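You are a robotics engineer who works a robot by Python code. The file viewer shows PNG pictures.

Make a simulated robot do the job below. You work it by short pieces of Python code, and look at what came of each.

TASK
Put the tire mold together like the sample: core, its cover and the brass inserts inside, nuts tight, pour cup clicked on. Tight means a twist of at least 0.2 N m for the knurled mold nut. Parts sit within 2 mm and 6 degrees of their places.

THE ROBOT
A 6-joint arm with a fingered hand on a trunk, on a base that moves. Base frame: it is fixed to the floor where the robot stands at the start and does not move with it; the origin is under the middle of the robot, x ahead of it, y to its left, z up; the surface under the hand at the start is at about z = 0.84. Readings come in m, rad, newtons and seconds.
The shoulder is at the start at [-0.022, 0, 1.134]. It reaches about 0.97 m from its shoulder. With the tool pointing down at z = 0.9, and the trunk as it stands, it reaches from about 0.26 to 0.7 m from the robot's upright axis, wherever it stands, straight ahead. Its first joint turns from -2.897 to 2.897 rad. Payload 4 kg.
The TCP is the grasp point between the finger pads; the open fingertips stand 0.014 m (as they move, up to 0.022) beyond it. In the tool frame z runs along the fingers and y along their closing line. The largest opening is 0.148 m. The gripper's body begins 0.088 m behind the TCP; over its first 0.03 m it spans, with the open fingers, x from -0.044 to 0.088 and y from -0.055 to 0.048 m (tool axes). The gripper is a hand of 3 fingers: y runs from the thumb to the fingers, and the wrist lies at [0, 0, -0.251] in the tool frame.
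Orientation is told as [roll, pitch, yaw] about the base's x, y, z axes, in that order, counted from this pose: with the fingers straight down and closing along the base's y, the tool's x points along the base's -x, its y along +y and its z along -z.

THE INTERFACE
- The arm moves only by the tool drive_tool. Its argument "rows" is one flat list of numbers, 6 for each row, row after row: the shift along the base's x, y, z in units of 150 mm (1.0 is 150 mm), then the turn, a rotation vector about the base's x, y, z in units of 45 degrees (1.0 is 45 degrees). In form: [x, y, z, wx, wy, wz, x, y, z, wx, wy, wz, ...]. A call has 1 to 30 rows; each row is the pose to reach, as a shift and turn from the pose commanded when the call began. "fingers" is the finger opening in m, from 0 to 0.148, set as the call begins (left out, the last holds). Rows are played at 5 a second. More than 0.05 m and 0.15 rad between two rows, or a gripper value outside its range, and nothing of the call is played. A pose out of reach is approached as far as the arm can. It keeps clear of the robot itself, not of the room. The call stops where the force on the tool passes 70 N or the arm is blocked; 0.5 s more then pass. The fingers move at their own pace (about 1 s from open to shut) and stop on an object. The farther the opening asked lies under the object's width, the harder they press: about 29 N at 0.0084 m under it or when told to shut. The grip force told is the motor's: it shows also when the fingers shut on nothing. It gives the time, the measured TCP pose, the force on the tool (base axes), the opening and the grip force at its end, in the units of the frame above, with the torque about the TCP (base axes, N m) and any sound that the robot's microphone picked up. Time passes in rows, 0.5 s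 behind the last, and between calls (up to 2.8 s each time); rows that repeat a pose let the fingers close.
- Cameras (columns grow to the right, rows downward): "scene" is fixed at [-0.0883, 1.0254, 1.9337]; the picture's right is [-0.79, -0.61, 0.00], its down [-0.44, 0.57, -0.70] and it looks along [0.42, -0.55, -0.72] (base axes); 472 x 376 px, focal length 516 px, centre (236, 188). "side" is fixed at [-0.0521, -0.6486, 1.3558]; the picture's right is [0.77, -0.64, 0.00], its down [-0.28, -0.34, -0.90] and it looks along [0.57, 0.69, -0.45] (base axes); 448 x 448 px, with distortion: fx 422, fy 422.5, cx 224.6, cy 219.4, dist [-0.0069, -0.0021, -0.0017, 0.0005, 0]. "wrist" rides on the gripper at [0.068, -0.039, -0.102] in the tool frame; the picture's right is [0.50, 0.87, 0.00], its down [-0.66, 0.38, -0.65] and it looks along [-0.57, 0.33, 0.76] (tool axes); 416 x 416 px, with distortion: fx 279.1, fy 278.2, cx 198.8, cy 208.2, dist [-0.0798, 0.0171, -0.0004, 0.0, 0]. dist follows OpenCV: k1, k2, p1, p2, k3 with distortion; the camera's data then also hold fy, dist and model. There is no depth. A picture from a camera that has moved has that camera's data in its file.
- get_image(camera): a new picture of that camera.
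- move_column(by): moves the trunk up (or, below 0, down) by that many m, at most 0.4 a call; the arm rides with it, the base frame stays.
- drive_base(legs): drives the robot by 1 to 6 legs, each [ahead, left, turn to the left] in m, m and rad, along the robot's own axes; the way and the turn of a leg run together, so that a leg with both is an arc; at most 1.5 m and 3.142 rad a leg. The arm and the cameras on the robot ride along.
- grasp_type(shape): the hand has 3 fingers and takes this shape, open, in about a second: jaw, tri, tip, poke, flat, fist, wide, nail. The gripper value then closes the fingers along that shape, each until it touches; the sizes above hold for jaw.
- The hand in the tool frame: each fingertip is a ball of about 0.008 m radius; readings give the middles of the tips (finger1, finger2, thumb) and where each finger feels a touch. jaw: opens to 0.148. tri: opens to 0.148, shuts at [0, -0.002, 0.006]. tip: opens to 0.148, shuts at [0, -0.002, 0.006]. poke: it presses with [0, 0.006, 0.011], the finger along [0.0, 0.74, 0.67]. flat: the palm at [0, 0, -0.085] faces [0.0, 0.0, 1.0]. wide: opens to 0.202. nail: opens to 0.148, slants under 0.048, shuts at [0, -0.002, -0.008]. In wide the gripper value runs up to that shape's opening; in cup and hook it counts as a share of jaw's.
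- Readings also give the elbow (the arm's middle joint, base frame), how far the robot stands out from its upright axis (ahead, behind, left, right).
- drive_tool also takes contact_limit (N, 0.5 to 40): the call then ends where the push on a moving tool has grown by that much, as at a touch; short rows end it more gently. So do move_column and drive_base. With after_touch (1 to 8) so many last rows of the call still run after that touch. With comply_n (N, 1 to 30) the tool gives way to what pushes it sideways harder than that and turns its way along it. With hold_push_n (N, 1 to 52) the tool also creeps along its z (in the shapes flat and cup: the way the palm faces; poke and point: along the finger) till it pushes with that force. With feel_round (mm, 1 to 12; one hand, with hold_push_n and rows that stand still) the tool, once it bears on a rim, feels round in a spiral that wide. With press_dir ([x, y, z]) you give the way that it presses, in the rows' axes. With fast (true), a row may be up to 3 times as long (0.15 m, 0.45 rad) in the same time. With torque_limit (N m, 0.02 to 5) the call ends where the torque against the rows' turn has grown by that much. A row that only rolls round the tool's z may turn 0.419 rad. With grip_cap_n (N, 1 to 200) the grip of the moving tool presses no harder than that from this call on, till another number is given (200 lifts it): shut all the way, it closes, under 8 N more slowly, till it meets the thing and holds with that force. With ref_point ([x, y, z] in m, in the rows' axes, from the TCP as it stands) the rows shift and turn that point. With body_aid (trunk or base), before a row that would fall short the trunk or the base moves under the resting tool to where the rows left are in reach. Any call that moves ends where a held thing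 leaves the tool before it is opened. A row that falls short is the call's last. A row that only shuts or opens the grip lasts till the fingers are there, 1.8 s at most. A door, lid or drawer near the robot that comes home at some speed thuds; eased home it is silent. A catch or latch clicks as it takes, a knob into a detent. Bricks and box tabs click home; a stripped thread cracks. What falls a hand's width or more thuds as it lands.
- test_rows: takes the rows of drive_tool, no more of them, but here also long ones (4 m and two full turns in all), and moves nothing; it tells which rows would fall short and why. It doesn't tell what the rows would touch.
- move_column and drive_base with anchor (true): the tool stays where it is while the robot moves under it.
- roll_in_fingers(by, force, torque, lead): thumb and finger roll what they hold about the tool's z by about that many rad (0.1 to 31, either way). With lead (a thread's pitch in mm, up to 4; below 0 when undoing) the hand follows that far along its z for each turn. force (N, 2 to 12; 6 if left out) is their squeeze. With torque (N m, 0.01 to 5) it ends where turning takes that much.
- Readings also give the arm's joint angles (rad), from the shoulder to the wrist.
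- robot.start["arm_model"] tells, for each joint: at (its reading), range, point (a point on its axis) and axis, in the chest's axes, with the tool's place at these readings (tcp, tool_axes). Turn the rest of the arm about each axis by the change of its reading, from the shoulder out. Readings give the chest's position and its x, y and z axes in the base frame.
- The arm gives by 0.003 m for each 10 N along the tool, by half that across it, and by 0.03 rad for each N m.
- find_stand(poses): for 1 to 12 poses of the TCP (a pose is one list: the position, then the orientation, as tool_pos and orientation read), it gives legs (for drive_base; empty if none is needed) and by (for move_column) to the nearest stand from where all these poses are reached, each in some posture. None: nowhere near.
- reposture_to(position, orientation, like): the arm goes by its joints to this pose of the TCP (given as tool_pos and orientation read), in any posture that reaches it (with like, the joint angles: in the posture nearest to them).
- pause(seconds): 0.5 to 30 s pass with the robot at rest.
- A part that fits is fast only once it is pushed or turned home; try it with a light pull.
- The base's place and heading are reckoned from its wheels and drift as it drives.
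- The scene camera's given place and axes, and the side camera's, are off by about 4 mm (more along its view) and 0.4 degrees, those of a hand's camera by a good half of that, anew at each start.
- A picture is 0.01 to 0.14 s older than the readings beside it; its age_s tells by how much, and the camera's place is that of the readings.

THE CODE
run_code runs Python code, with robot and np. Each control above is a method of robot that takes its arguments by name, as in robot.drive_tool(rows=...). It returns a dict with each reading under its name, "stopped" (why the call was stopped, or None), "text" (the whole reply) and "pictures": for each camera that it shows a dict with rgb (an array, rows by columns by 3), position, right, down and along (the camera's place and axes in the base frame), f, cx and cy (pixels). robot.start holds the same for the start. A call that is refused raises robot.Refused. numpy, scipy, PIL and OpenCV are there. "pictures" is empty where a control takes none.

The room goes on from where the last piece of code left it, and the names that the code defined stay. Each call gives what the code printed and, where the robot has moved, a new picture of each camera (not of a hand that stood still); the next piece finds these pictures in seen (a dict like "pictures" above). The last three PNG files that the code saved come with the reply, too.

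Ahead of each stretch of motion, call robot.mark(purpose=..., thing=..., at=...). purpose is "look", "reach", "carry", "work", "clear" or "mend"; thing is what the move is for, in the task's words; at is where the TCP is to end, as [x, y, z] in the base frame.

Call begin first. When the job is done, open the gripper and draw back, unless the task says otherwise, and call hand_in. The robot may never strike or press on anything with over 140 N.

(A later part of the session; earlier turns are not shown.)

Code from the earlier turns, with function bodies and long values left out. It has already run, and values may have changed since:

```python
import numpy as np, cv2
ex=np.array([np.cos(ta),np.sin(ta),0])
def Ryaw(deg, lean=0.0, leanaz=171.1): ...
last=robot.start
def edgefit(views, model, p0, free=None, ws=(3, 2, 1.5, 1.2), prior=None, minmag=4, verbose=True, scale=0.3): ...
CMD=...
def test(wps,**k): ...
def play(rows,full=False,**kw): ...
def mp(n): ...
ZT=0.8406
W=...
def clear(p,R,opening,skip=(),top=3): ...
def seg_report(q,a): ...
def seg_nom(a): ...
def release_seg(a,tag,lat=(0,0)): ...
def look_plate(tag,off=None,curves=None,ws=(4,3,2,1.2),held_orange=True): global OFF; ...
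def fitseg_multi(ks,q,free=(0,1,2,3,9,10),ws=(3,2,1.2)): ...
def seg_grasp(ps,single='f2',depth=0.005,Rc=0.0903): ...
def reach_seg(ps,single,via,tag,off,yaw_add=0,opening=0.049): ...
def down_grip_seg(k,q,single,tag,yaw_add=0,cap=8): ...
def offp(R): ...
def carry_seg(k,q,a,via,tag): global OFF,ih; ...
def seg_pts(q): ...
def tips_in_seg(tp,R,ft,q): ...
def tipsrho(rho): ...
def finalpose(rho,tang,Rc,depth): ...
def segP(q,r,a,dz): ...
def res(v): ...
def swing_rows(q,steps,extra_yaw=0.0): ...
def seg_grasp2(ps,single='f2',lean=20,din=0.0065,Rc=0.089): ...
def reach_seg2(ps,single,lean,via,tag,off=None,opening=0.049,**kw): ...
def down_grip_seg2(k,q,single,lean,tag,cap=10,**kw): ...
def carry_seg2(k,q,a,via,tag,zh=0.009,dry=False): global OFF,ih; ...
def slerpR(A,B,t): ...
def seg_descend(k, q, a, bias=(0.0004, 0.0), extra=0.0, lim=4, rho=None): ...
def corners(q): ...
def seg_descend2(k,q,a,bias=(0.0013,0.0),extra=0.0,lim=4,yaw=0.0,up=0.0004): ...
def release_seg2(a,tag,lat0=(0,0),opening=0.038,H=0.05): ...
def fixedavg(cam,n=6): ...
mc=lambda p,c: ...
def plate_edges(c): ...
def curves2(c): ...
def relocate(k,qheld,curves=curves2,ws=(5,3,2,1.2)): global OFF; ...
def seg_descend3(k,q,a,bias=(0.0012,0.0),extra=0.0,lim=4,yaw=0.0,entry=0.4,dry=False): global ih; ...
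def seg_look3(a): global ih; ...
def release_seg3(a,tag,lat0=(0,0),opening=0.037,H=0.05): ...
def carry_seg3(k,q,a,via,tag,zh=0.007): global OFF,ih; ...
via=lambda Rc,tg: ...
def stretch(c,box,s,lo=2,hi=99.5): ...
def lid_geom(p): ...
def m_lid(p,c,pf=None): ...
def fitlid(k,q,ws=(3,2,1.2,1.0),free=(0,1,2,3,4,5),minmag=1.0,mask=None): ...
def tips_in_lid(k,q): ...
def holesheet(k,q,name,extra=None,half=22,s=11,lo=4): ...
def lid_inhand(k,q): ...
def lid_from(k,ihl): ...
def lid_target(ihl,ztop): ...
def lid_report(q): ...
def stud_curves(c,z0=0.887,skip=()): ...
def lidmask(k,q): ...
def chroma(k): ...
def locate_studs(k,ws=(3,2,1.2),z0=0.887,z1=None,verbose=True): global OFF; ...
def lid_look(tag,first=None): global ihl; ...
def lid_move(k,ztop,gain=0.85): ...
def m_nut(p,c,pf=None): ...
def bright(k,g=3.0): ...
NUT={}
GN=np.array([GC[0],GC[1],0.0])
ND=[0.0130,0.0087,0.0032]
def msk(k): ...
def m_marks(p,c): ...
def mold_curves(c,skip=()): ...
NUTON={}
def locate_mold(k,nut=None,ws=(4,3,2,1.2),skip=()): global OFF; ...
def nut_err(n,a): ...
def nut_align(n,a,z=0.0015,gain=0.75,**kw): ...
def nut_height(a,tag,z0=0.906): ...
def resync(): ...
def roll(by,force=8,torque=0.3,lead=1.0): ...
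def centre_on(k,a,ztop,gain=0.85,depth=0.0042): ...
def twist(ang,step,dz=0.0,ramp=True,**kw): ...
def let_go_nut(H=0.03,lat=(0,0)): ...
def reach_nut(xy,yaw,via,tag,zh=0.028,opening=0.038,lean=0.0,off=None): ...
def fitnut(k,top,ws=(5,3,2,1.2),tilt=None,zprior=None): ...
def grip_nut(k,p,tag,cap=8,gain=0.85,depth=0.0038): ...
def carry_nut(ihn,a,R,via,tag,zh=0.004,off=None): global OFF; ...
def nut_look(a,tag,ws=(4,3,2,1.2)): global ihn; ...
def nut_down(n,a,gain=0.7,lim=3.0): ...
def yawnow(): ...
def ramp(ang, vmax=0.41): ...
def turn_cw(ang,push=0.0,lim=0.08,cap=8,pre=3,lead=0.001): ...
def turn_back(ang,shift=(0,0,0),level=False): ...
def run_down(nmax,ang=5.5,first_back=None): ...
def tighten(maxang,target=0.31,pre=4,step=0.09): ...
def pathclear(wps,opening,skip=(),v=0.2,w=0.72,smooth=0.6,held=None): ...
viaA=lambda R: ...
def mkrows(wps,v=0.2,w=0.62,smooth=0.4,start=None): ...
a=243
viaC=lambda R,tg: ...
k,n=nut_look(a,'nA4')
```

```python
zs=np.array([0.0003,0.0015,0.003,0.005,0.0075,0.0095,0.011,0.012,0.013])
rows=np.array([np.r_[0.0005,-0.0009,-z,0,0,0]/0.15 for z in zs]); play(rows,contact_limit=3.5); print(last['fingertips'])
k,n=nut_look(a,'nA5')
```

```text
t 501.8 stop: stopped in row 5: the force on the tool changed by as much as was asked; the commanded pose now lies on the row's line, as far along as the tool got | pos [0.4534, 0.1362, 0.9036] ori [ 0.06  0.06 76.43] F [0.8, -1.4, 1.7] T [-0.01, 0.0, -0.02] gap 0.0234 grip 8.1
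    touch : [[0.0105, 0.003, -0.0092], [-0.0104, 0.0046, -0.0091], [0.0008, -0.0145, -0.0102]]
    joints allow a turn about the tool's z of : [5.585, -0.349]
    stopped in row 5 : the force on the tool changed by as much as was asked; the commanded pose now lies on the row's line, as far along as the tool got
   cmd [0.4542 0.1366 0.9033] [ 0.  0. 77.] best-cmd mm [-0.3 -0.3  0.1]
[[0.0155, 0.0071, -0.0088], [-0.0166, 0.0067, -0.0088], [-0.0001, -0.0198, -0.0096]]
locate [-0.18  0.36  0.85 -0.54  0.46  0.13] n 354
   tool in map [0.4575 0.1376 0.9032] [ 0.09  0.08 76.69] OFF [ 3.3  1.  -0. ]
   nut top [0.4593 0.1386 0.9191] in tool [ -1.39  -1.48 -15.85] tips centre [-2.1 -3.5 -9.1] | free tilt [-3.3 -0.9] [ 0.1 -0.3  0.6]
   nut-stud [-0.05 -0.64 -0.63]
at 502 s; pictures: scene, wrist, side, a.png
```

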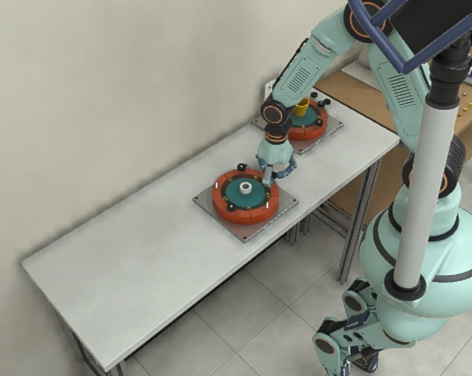

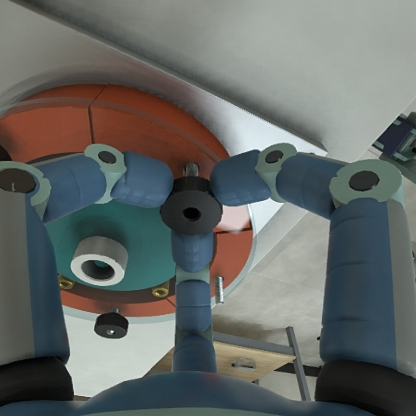

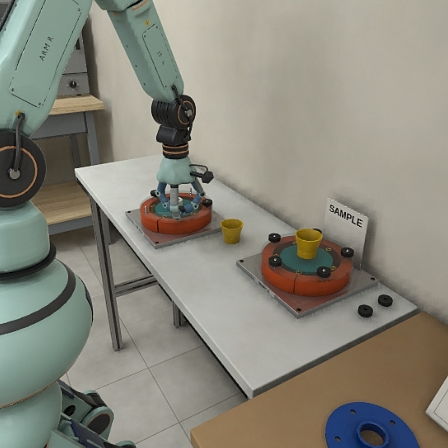

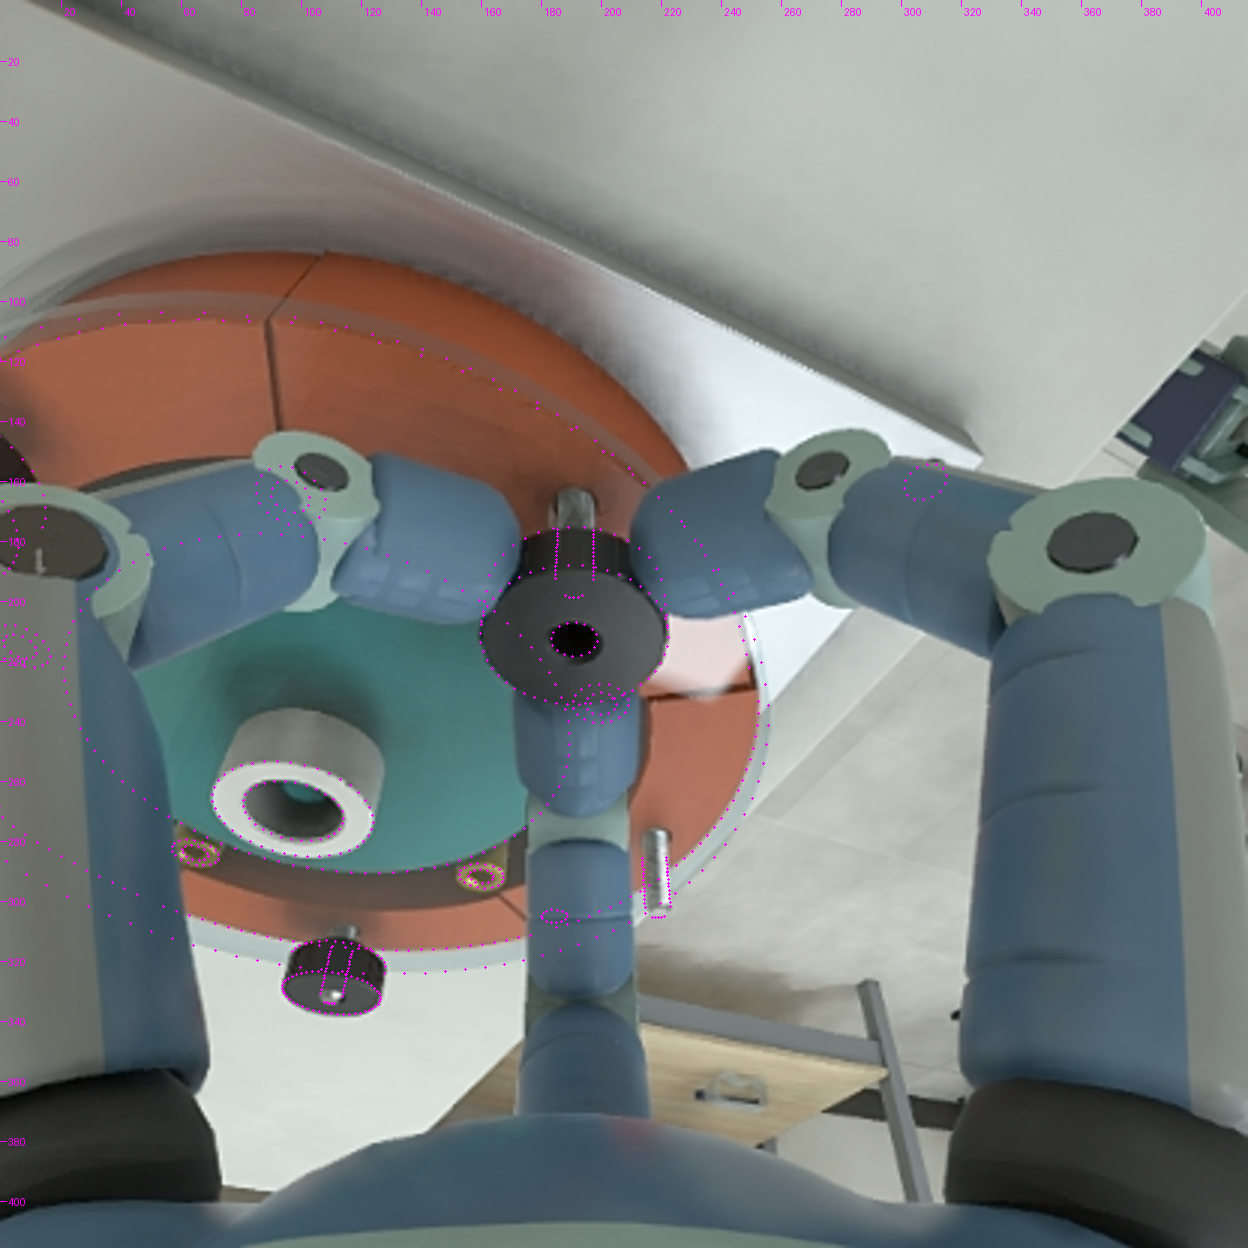

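```python
zs=np.array([0.0002,0.001,0.0025,0.0045,0.007,0.009,0.0105,0.0115,0.0125])
rows=np.array([np.r_[0.0006,-0.0010,-z,0,0,0]/0.15 for z in zs]); play(rows,contact_limit=3.5); print(last['fingertips'])
k,n=nut_look(a,'nA6')
```

```text
t 504.0 stop: stopped in row 9: the force on the tool changed by as much as was asked; the commanded pose now lies on the row's line, as far along as the tool got | pos [0.4538, 0.135, 0.8938] ori [ 0.06  0.06 76.43] F [-1.2, -0.3, 2.3] T [0.0, -0.05, -0.01] gap 0.0233 grip 7.8
    touch : [[0.0109, 0.0042, -0.0091], [-0.0113, 0.0043, -0.0084], [0.0004, -0.0147, -0.0099]]
    joints allow a turn about the tool's z of : [5.585, -0.175]
    stopped in row 9 : the force on the tool changed by as much as was asked; the commanded pose now lies on the row's line, as far along as the tool got
   cmd [0.4548 0.1356 0.8943] [ 0.  0. 77.] best-cmd mm [-0.4 -0.3 -0.5]
[[0.0155, 0.0071, -0.0088], [-0.0166, 0.0067, -0.0088], [-0.0001, -0.0198, -0.0096]]
locate [ 0.12 -0.21 -0.67 -0.01  0.41 -0.81] n 340
   tool in map [0.4583 0.1364 0.8936] [ 0.08  0.03 76.66] OFF [ 3.5  0.8 -0.7]
   nut top [0.4597 0.1376 0.909 ] in tool [ -1.45  -1.11 -15.49] tips centre [-2.1 -3.5 -9.1] | free tilt [-2.3 -1.1] [ 0.1 -0.4  0.6]
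   nut-stud [  0.32  -1.71 -10.65]
at 504 s; pictures: scene, wrist, side, a.png
```

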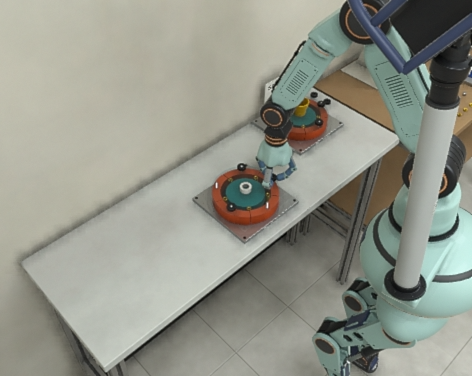

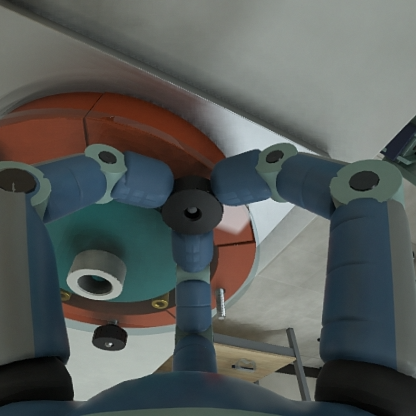

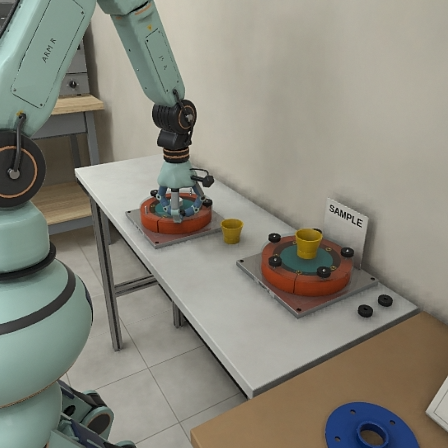

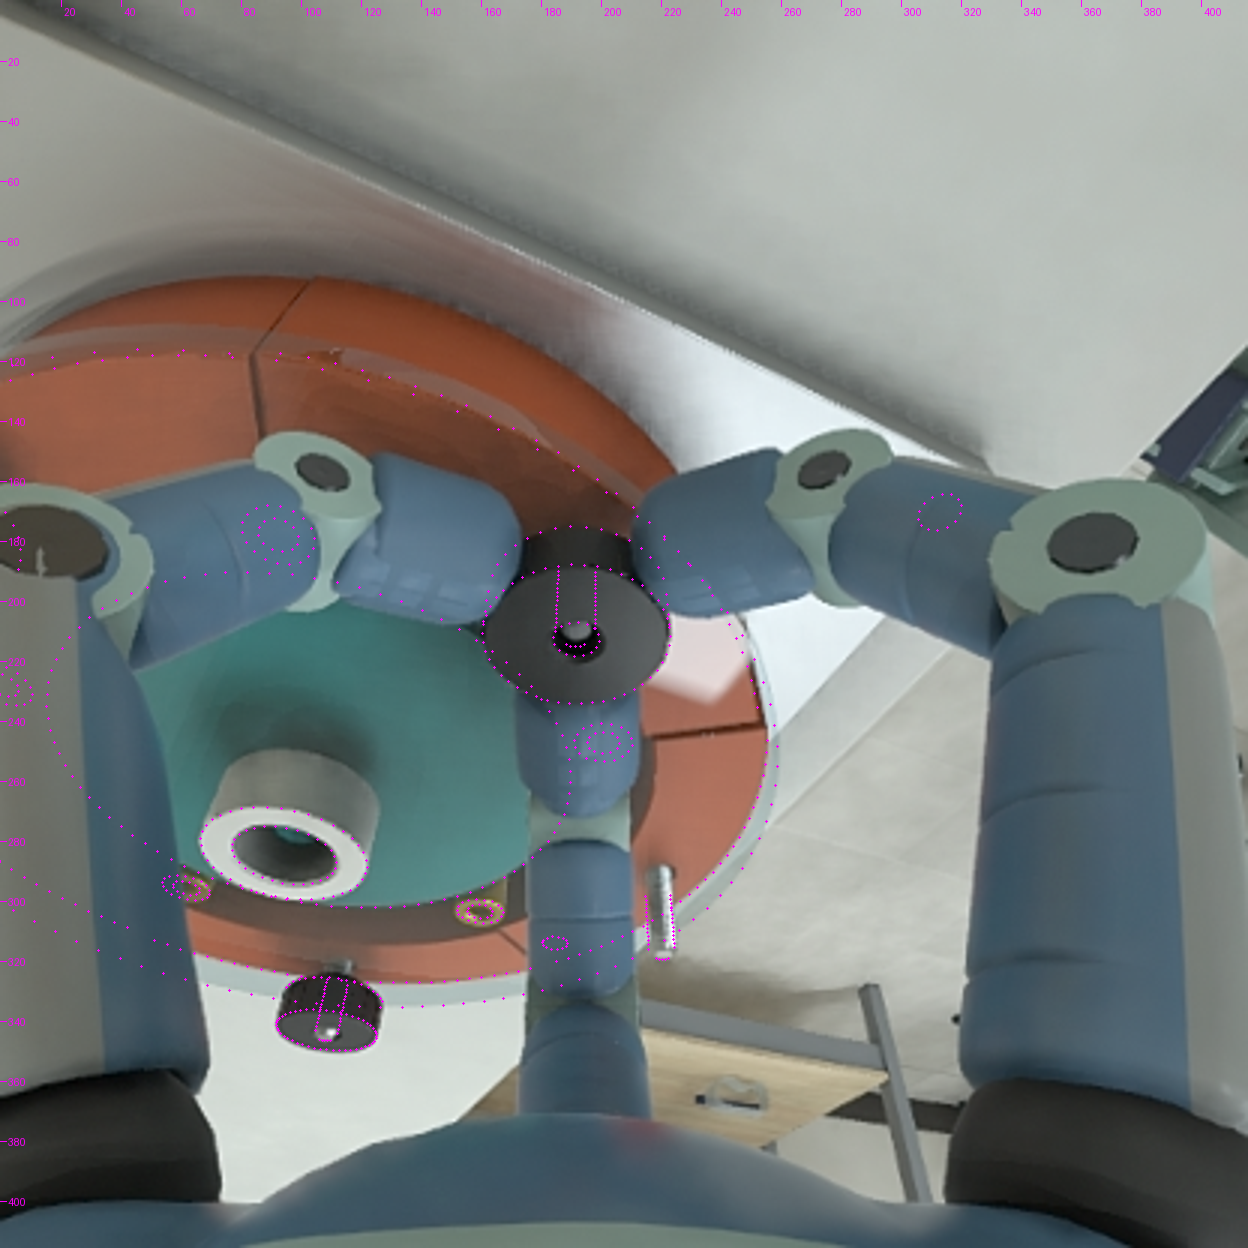

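```python
robot.mark(purpose='work',thing='knurled mold nut',at=list(CMD[0]-[0,0,0.0045]))
r=turn_cw(5.5,push=0.0006)
k,q=nut_height(a,'nA7',0.908)
```

```text
t 508.0 stop: None | pos [0.455, 0.1358, 0.894] ori [  0.11  -0.34 121.07] F [1.2, -2.0, 1.2] T [0.02, 0.01, 0.04] gap 0.0228 grip 8.1
    touch : [[0.0118, 0.0038, -0.0076], [-0.0112, 0.0049, -0.0086], [-0.0001, -0.0134, -0.0107]]
    joints allow a turn about the tool's z of : [0.175, -5.76]
   turned 315.4 [[0.0174, 0.0072, -0.0075], [-0.0162, 0.0076, -0.0086], [0.0, -0.0185, -0.0105]]
locate [ 1.29  1.66  0.65  0.49  0.08 -1.9 ] n 179
   tool in map [0.4595 0.1381 0.8927] [ -0.01  -0.31 121.16] OFF [ 4.7  2.4 -0.1]
   nut top [0.4597 0.1388 0.9081] in tool [ -0.68  -0.52 -15.4 ] tips centre [-0.5 -1.9 -8.9] | free tilt [-1.2 -4.4] [ 0.3 -0.2  0.7]
   top on axis 0.9076 nut-stud [  0.31  -0.45 -11.55]
at 508 s; pictures: scene, wrist, side, a.png, b.png
```

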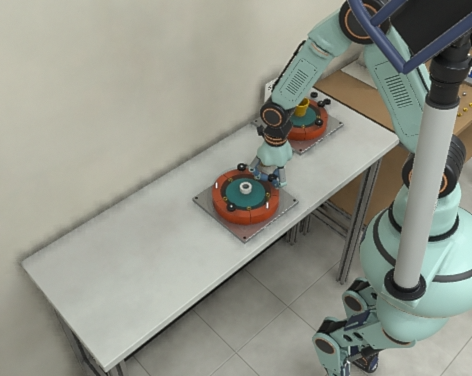

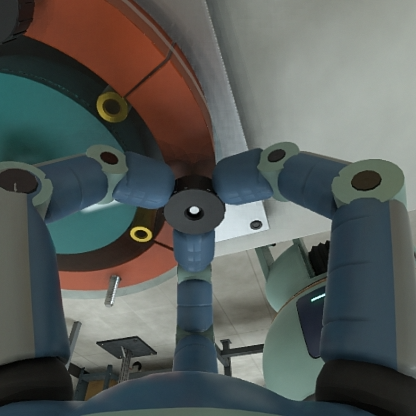

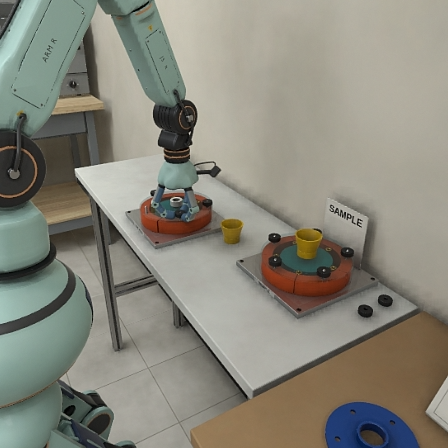

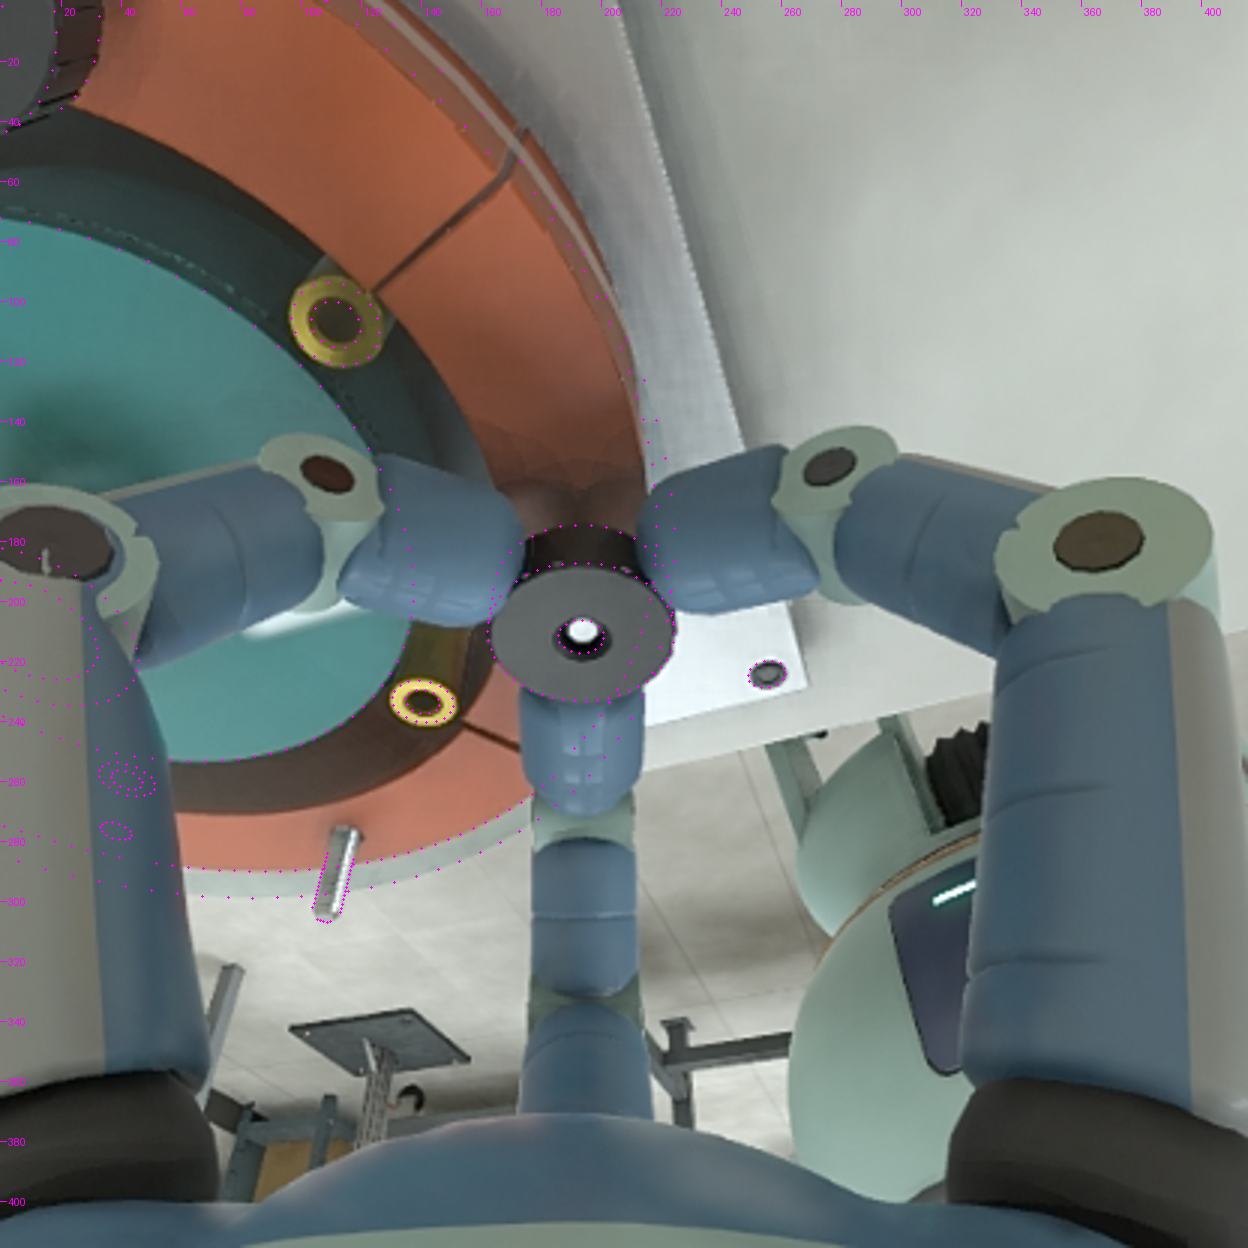

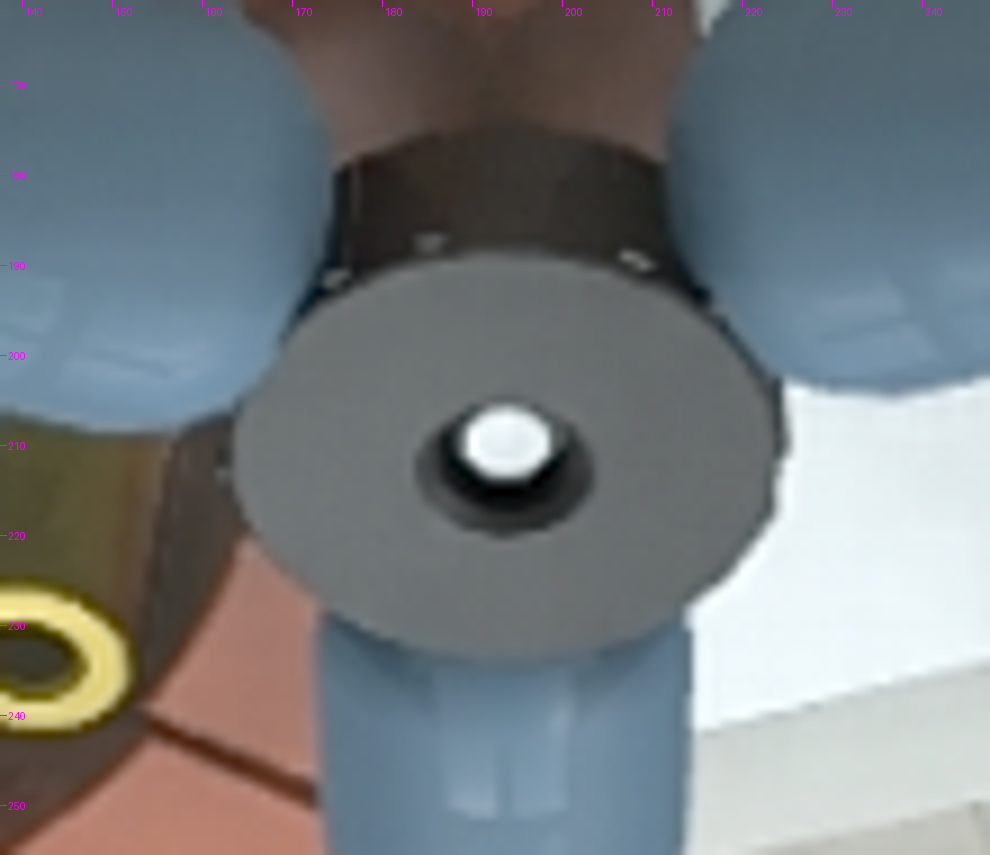

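```python
turn_back(5.5,shift=centre_on(k,a,0.9078)*[.7,.7,1]); r=turn_cw(5.5)
if not r['stopped'] and np.linalg.norm(r['ft_force'])<6: r=run_down(4,5.5)
k,q=nut_height(a,'nA8',0.905)
```

```text
centre [0.8 0.3 2.1]
t 512.2 stop: None | pos [0.4568, 0.1371, 0.8954] ori [ 0.17  0.06 76.38] F [-0.3, 0.1, 0.3] T [-0.03, 0.0, -0.02] gap 0.0345 grip 0.1
    joints allow a turn about the tool's z of : [5.585, -0.349]
t 516.6 stop: None | pos [0.4549, 0.1352, 0.8934] ori [  0.17  -0.11 120.89] F [0.4, -1.3, -0.3] T [0.0, 0.02, 0.03] gap 0.0216 grip 8.5
    touch : [[0.0118, 0.0049, -0.0073], [-0.0108, 0.0063, -0.0081], [-0.0018, -0.0143, -0.0087]]
    joints allow a turn about the tool's z of : [0.175, -5.76]
   turned 315.4 [[0.017, 0.0093, -0.0072], [-0.0156, 0.0082, -0.0073], [-0.0002, -0.019, -0.0093]]
t 520.9 stop: None | pos [0.4545, 0.1355, 0.8935] ori [ 0.4   0.   76.66] F [0.0, 0.3, 0.3] T [0.01, -0.01, -0.05] gap 0.0335 grip 0.0
    joints allow a turn about the tool's z of : [5.585, -0.175]
t 525.3 stop: None | pos [0.454, 0.1355, 0.8919] ori [  0.11  -0.11 120.95] F [-0.8, 0.0, 0.0] T [-0.03, 0.0, 0.03] gap 0.0229 grip 7.7
    touch : [[0.0109, 0.006, -0.0085], [-0.0104, 0.0045, -0.0094], [0.0014, -0.0125, -0.0088]]
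    joints allow a turn about the tool's z of : [0.175, -5.76]
   turned 315.6 [[0.0156, 0.0097, -0.0095], [-0.0147, 0.0091, -0.0096], [0.0, -0.0189, -0.0094]]
t 529.5 stop: None | pos [0.4551, 0.136, 0.8927] ori [ 0.17 -0.11 76.2 ] F [0.7, -0.6, -0.1] T [0.02, -0.02, 0.02] gap 0.0344 grip 0.0
    joints allow a turn about the tool's z of : [5.585, -0.349]
t 534.0 stop: None | pos [0.4561, 0.1358, 0.8916] ori [ -0.11  -0.06 121.07] F [1.5, -2.9, -0.1] T [0.02, 0.02, 0.05] gap 0.0221 grip 7.9
    touch : [[0.012, 0.0059, -0.0095], [-0.01, 0.0057, -0.0093], [0.0, -0.0132, -0.0086]]
    joints allow a turn about the tool's z of : [0.175, -5.76]
   turned 315.2 [[0.0159, 0.0094, -0.0093], [-0.0168, 0.0095, -0.0093], [0.0002, -0.0188, -0.0088]]
t 538.2 stop: None | pos [0.4556, 0.136, 0.8924] ori [ 0.23 -0.06 76.49] F [0.3, 0.2, -0.4] T [-0.04, 0.03, -0.03] gap 0.0344 grip 0.1
    joints allow a turn about the tool's z of : [5.585, -0.349]
t 542.9 stop: stopped in row 18: the torque grew by the amount asked; the commanded pose is now the measured one | pos [0.4567, 0.1362, 0.891] ori [  0.11  -0.17 130.81] F [1.2, -2.3, 0.5] T [0.03, -0.01, 0.13] gap 0.0152 grip 8.3
    touch : [[0.0114, 0.0047, -0.0091], [-0.0102, 0.0078, -0.0087], [0.0002, -0.0128, -0.008]]
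    joints allow a turn about the tool's z of : [0.349, -5.585]
    stopped in row 18 : the torque grew by the amount asked; the commanded pose is now the measured one
   resync [0.4557 0.1356 0.8915] [  0.14  -0.24 130.77] kabsch [ -0.5   1.4 130.1] best-cmd [ 0.5  0.3 -0.7]
   turned 305.7 [[0.0139, 0.0057, -0.0082], [-0.0124, 0.0091, -0.0089], [0.0001, -0.0157, -0.0074]]
locate [-0.07  0.74 -0.91  0.22 -0.07 -2.76] n 161
   tool in map [0.4604 0.1387 0.8905] [  0.08  -0.21 130.85] OFF [ 4.7  3.2 -1. ]
   nut top [0.4595 0.139  0.9047] in tool [ -0.8   0.5 -14.2] tips centre [-0.2 -0.  -8.2] | free tilt [ 0.7 -3.3] [ 0.4 -0.3  0.7]
   top on axis 0.9045 nut-stud [  0.18  -0.29 -14.95]
at 543 s; pictures: scene, wrist, side, a.png, b.png
```

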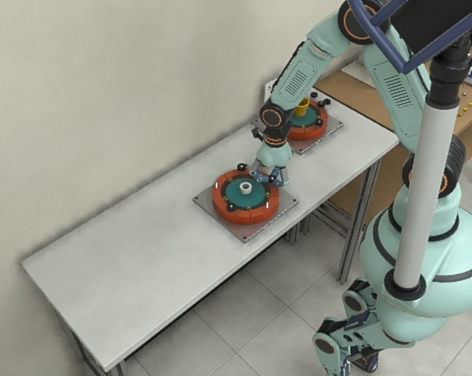

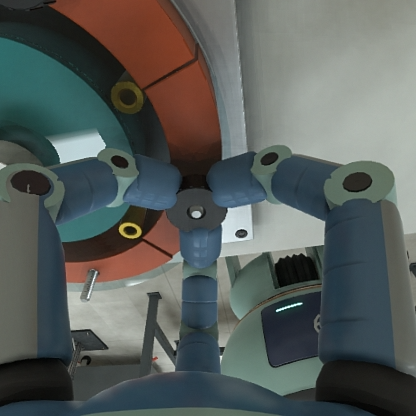

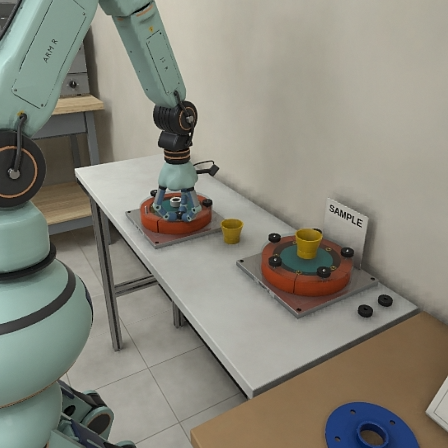

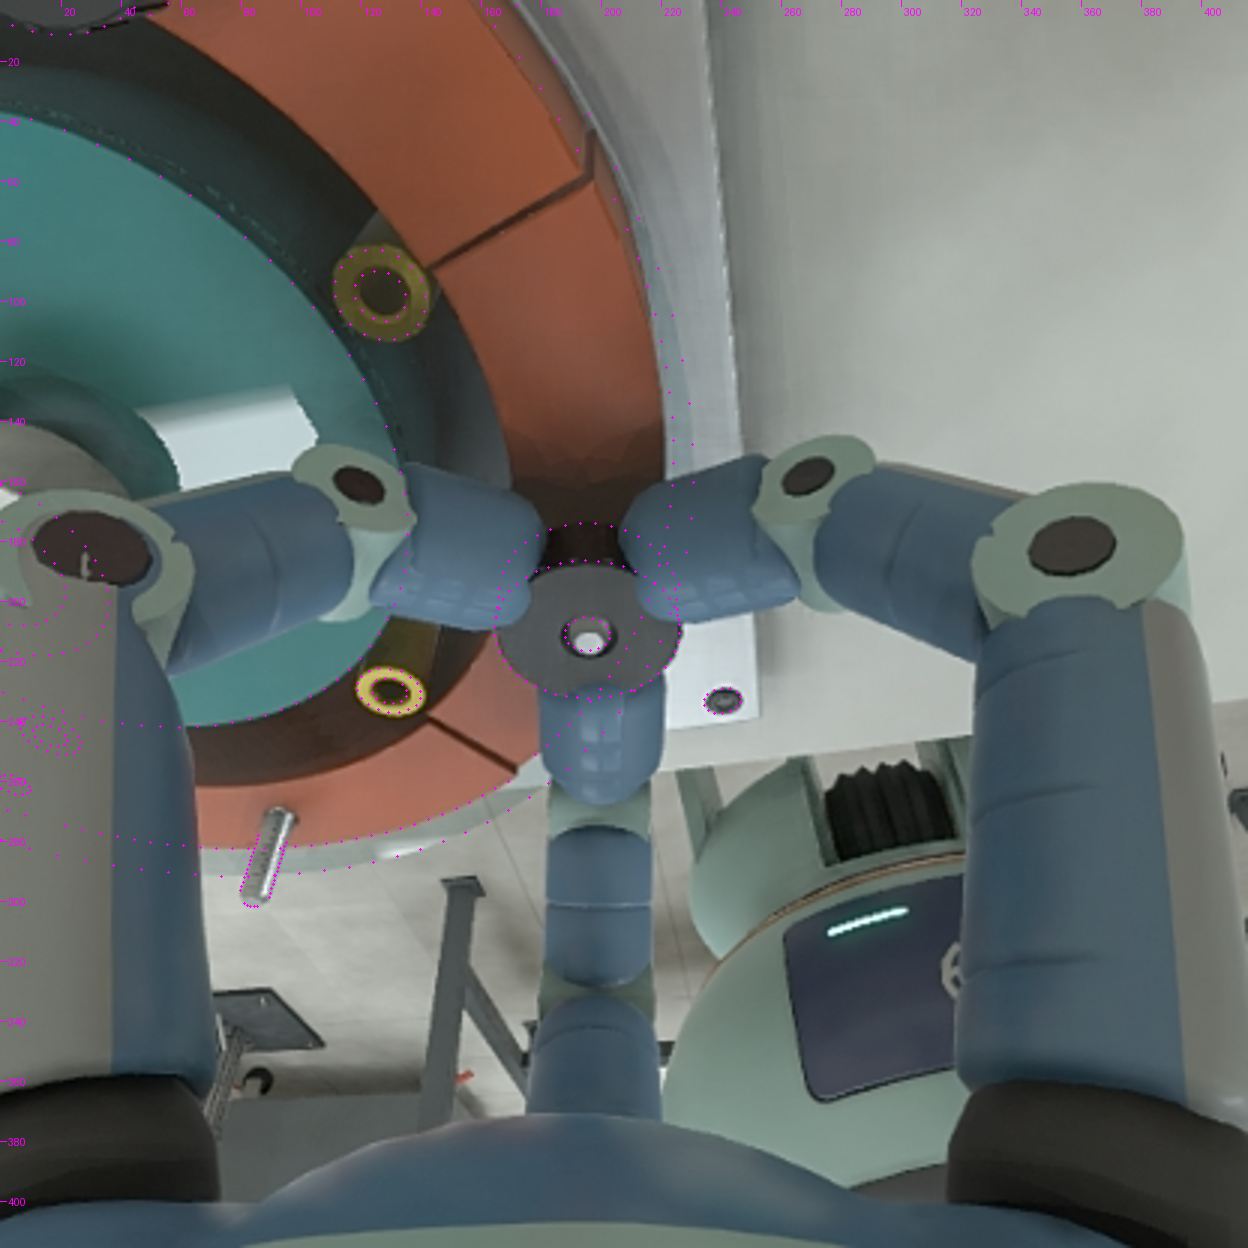

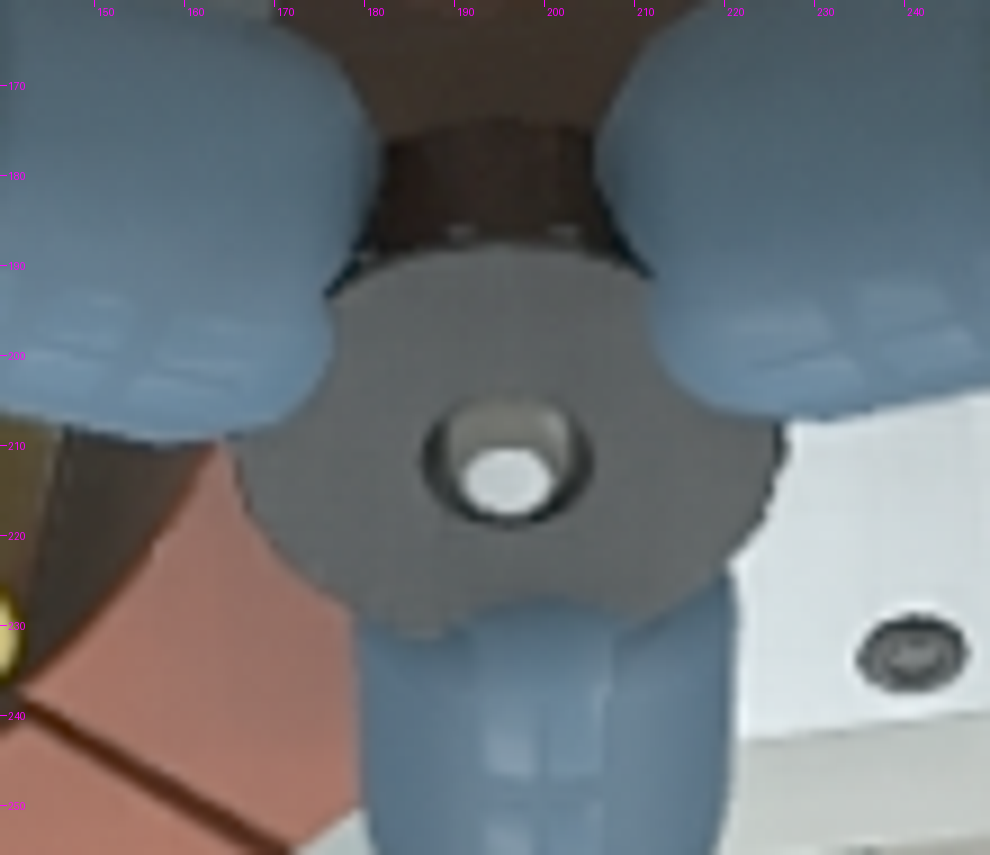

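```python
turn_back(2.0,shift=centre_on(k,a,0.9047)*[.7,.7,1])
r=tighten(2.0,target=0.30)
print(r['text'][:900])
```

```text
centre [ 0.2 -0.1  1.2]
t 545.5 stop: None | pos [0.4563, 0.1353, 0.8918] ori [   0.34   -0.17 -114.71] F [1.3, 0.1, -0.9] T [0.03, 0.0, -0.04] gap 0.0351 grip 0.0
    joints allow a turn about the tool's z of : [2.269, -3.665]
t 550.1 stop: stopped in row 12: the torque grew by the amount asked; the commanded pose is now the measured one | pos [0.4581, 0.1369, 0.8915] ori [   0.06   -0.34 -152.12] F [1.9, -3.8, 0.2] T [0.01, 0.01, 0.32] gap 0.014 grip 17.8
    touch : [[0.0083, 0.0078, -0.0079], [-0.0128, 0.0055, -0.0079], [0.0002, -0.0133, -0.0092]]
    joints allow a turn about the tool's z of : [1.571, -4.189]
    stopped in row 12 : the torque grew by the amount asked; the commanded pose is now the measured one
   resync [0.4575 0.1365 0.8919] [   0.06   -0.36 -152.12] kabsch [  -1.7    1.8 -154.7] best-cmd [ 0.7 -0.3 -0.4]
   turned 37.4 [[0.0105, 0.0088, -0.009], [-0.0153, 0.0063, -0.0087], [-0.0006, -0.0149, -0.0086]]
time: 550.1
tool_pos: [0.4581, 0.1369, 0.8915]
orientation: [0.001, -0.006, -2.655]
ft_force: [1.9, -3.8, 0.2]
wrist_torque: [0.01, 0.01, 0.32]
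finger_gap: 0.014
grip_force: 17.8
shape: nail
fingertips: [[0.0105, 0.0088, -0.009], [-0.0153, 0.0063, -0.0087], [-0.0006, -0.0149, -0.0086]]
touch: [[0.0083, 0.0078, -0.0079], [-0.0128, 0.0055, -0.0079], [0.0002, -0.0133, -0.0092]]
joint angles: [-0.168, 0.389, 0.0, 2.208, -0.058, 0.429, 1.297]
elbow: [0.2856, 0.1028, 1.4418]
joints allow a turn about the tool's z of: [1.571, -4.189]
trunk travel left (down, up): [-0.283, 0.034]
robot x, y, heading: [0.0922, 0.0772, -0.003]
stands out: [0.432, 0.272, 0.341, 0.26]
chest position: [0.0422, 0.0746, 1.1375]
chest axes: [[0.9923, -0.0068, -0.1236], [0.0068, 1.0, 0.0003], [0.1236, -0.0011, 0.9923]]
stopped in row 12: the torque grew by the amount asked; the commanded pose is now the measured one
at 550 s; pictures: scene, wrist, side
```

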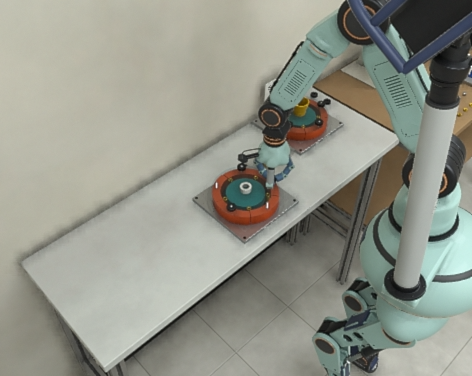

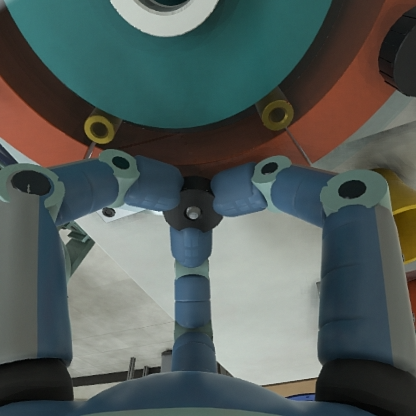

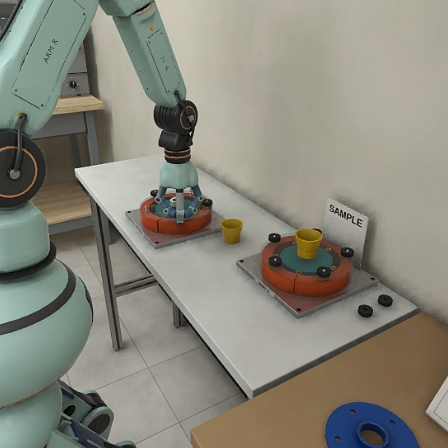

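```python
NUTON[a]=np.r_[mp('st%d'%a)[:2],0.9045,ND]; W['nut%d'%a]=('cyl',*mp('st%d'%a)[:2],0.0132,0.891,0.906)
let_go_nut(0.03,(0.003,-0.015))
R=Ryaw(1); off=offp(R); xy=NUT['B2']; g=np.array([xy[0],xy[1],ZT+0.0095])-R@(GN+[0,0,-0.0085])-off; tg=g+[0,0,0.028]
viaB=lambda R:[(np.array([0.475,0.02,0.95]),Ryaw(-118)),(np.array([0.505,-0.19,0.96]),Ryaw(-45)),(np.array([0.53,-0.305,0.935]),Ryaw(-6))]
wps=viaB(R)+[(tg-0.008*ex+[0,0,0.02],R),(tg,None,0.05)]
pathclear(wps,0.038,skip=('nutB',)); print(test(wps,smooth=0.6,w=0.72)); print(clear(g+off,R,0.038,skip=('nutB',),top=5))
```

```text
t 552.6 stop: None | pos [0.4602, 0.1215, 0.9238] ori [   0.     -0.46 -152.64] F [-0.3, 0.2, -0.2] T [0.01, 0.01, 0.0] gap 0.0388 grip 0.0
    joints allow a turn about the tool's z of : [1.745, -4.189]
   cmd [0.4605 0.1215 0.9219] [   0.06   -0.36 -152.12] best-cmd mm [-0.3 -0.4  1.4]
[0.463 0.121 0.923] -151 [(3.1, 'nut243', 'th'), (5.3, 'st243', 'th')] 
[0.465 0.11  0.926] -147 [(6.4, 'nut243', 'th'), (8.4, 'st243', 'th')] 
[0.468 0.09  0.932] -140 [(17.8, 'nut243', 'th'), (24.9, 'st243', 'th')] 
[0.471 0.066 0.938] -132 [(41.2, 'nut243', 'th'), (47.8, 'cup', 'f1')] 
[0.474 0.043 0.944] -124 [(47.9, 'cup', 'f1'), (66.6, 'nut243', 'th')] 
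[0.478 0.019 0.949] -116 [(50.8, 'cup', 'f1'), (85.3, 'sample', 'f2')] 
[ 0.481 -0.004  0.951] -108 [(55.5, 'cup', 'f1'), (68.3, 'sample', 'f2')] 
[ 0.484 -0.027  0.952] -100 [(52.5, 'sample', 'f2'), (62.5, 'cup', 'f1')] 
[ 0.488 -0.05   0.954] -92 [(40.6, 'sample', 'f2'), (73.0, 'cup', 'f1')] 
[ 0.491 -0.073  0.955] -84 [(35.7, 'sample', 'f2'), (56.3, 'sampcup', 'f2')] 
[ 0.494 -0.096  0.956] -76 [(36.7, 'sample', 'f2'), (40.1, 'sampcup', 'f2')] 
[ 0.497 -0.118  0.957] -68 [(27.1, 'sampcup', 'f2'), (37.8, 'sample', 'f2')] 
[ 0.501 -0.141  0.958] -60 [(16.8, 'sampcup', 'f2'), (38.9, 'sample', 'f1')] 
[ 0.504 -0.164  0.959] -52 [(11.8, 'sampcup', 'f2'), (39.6, 'sample', 'f1')] 
[ 0.508 -0.188  0.957] -44 [(11.3, 'sampcup', 'f2'), (38.4, 'sample', 'f1')] 
[ 0.513 -0.211  0.954] -36 [(16.9, 'sampcup', 'f2'), (35.3, 'sample', 'f1')] 
[ 0.518 -0.234  0.949] -28 [(28.5, 'sampcup', 'f2'), (30.4, 'sample', 'f1')] 
[ 0.523 -0.258  0.944] -21 [(25.3, 'sample', 'f1'), (43.8, 'sampcup', 'f2')] 
[ 0.528 -0.281  0.937] -13 [(18.0, 'sample', 'f2'), (59.4, 'sampcup', 'f2')] 
[ 0.534 -0.304  0.922] -6 [(15.6, 'sample', 'f2'), (65.3, 'sign7', 'f2')] 
[ 0.54  -0.321  0.904] -2 [(21.2, 'sample', 'f2'), (49.3, 'table', 'f1')] 
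[ 0.545 -0.331  0.886] 0 [(26.3, 'sample', 'f2'), (31.6, 'table', 'f1')] 
[ 0.548 -0.334  0.876] 1 [(21.8, 'table', 'f1'), (24.3, 'nutC', 'f2')] 
[ 0.55  -0.334  0.872] 1 [(17.3, 'table', 'f1'), (20.4, 'nutC', 'f2')] 
[ 0.551 -0.334  0.87 ] 1 [(15.7, 'table', 'f1'), (19.0, 'nutC', 'f2')] 
25
every row is in reach

[(-13.0, 'table', 'f1'), (11.6, 'nutC', 'f2'), (27.2, 'sample', 'f2'), (68.0, 'sign7', 'f2'), (71.2, 'wall', 'f2')]
at 553 s; pictures: scene, wrist, side
```

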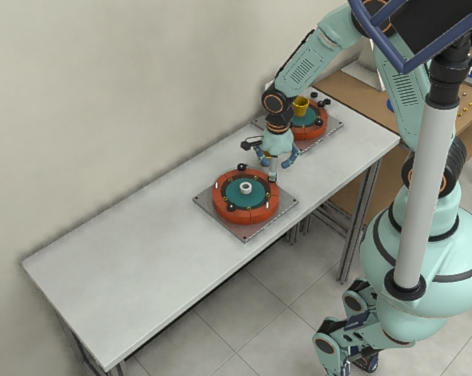

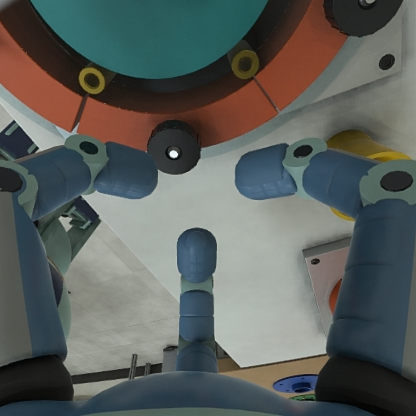

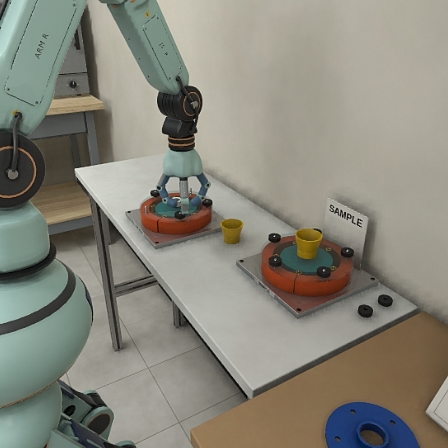

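```python
viaB=lambda R:[(np.array([0.473,0.02,0.95]),Ryaw(-118)),(np.array([0.50,-0.19,0.962]),Ryaw(-45)),(np.array([0.53,-0.307,0.935]),Ryaw(-6))]
kB,pB=reach_nut(NUT['B2'],1,viaB,'nB')
q=np.r_[NUT['C2'],pB[2],ND]; q,_=edgefit([kB],m_nut,q,free=[0,1],ws=(8,5,3,2,1.2),minmag=2,verbose=False); print('C',q[:3]); NUT['C3']=q[:2].copy()
```

```text
t 558.1 stop: None | pos [0.5483, -0.3371, 0.8692] ori [0.11 0.   0.34] F [0.3, 1.1, -0.8] T [-0.01, 0.0, 0.01] gap 0.0388 grip 0.0
    joints allow a turn about the tool's z of : [5.236, -0.524]
   cmd [ 0.5488 -0.3384  0.8703] [0. 0. 1.] best-cmd mm [-0.1  1.4 -1.4]
[[0.0232, 0.014, -0.0077], [-0.0243, 0.0138, -0.0078], [-0.0002, -0.0272, -0.0071]]
fit [ 0.5503 -0.3337  0.8547  0.0131  0.0087  0.0032] n 83 med 0.193 sd mm [0.13 0.08 0.22]
C [ 0.6071 -0.3402  0.8547]
at 558 s; pictures: scene, wrist, side, a.png
```

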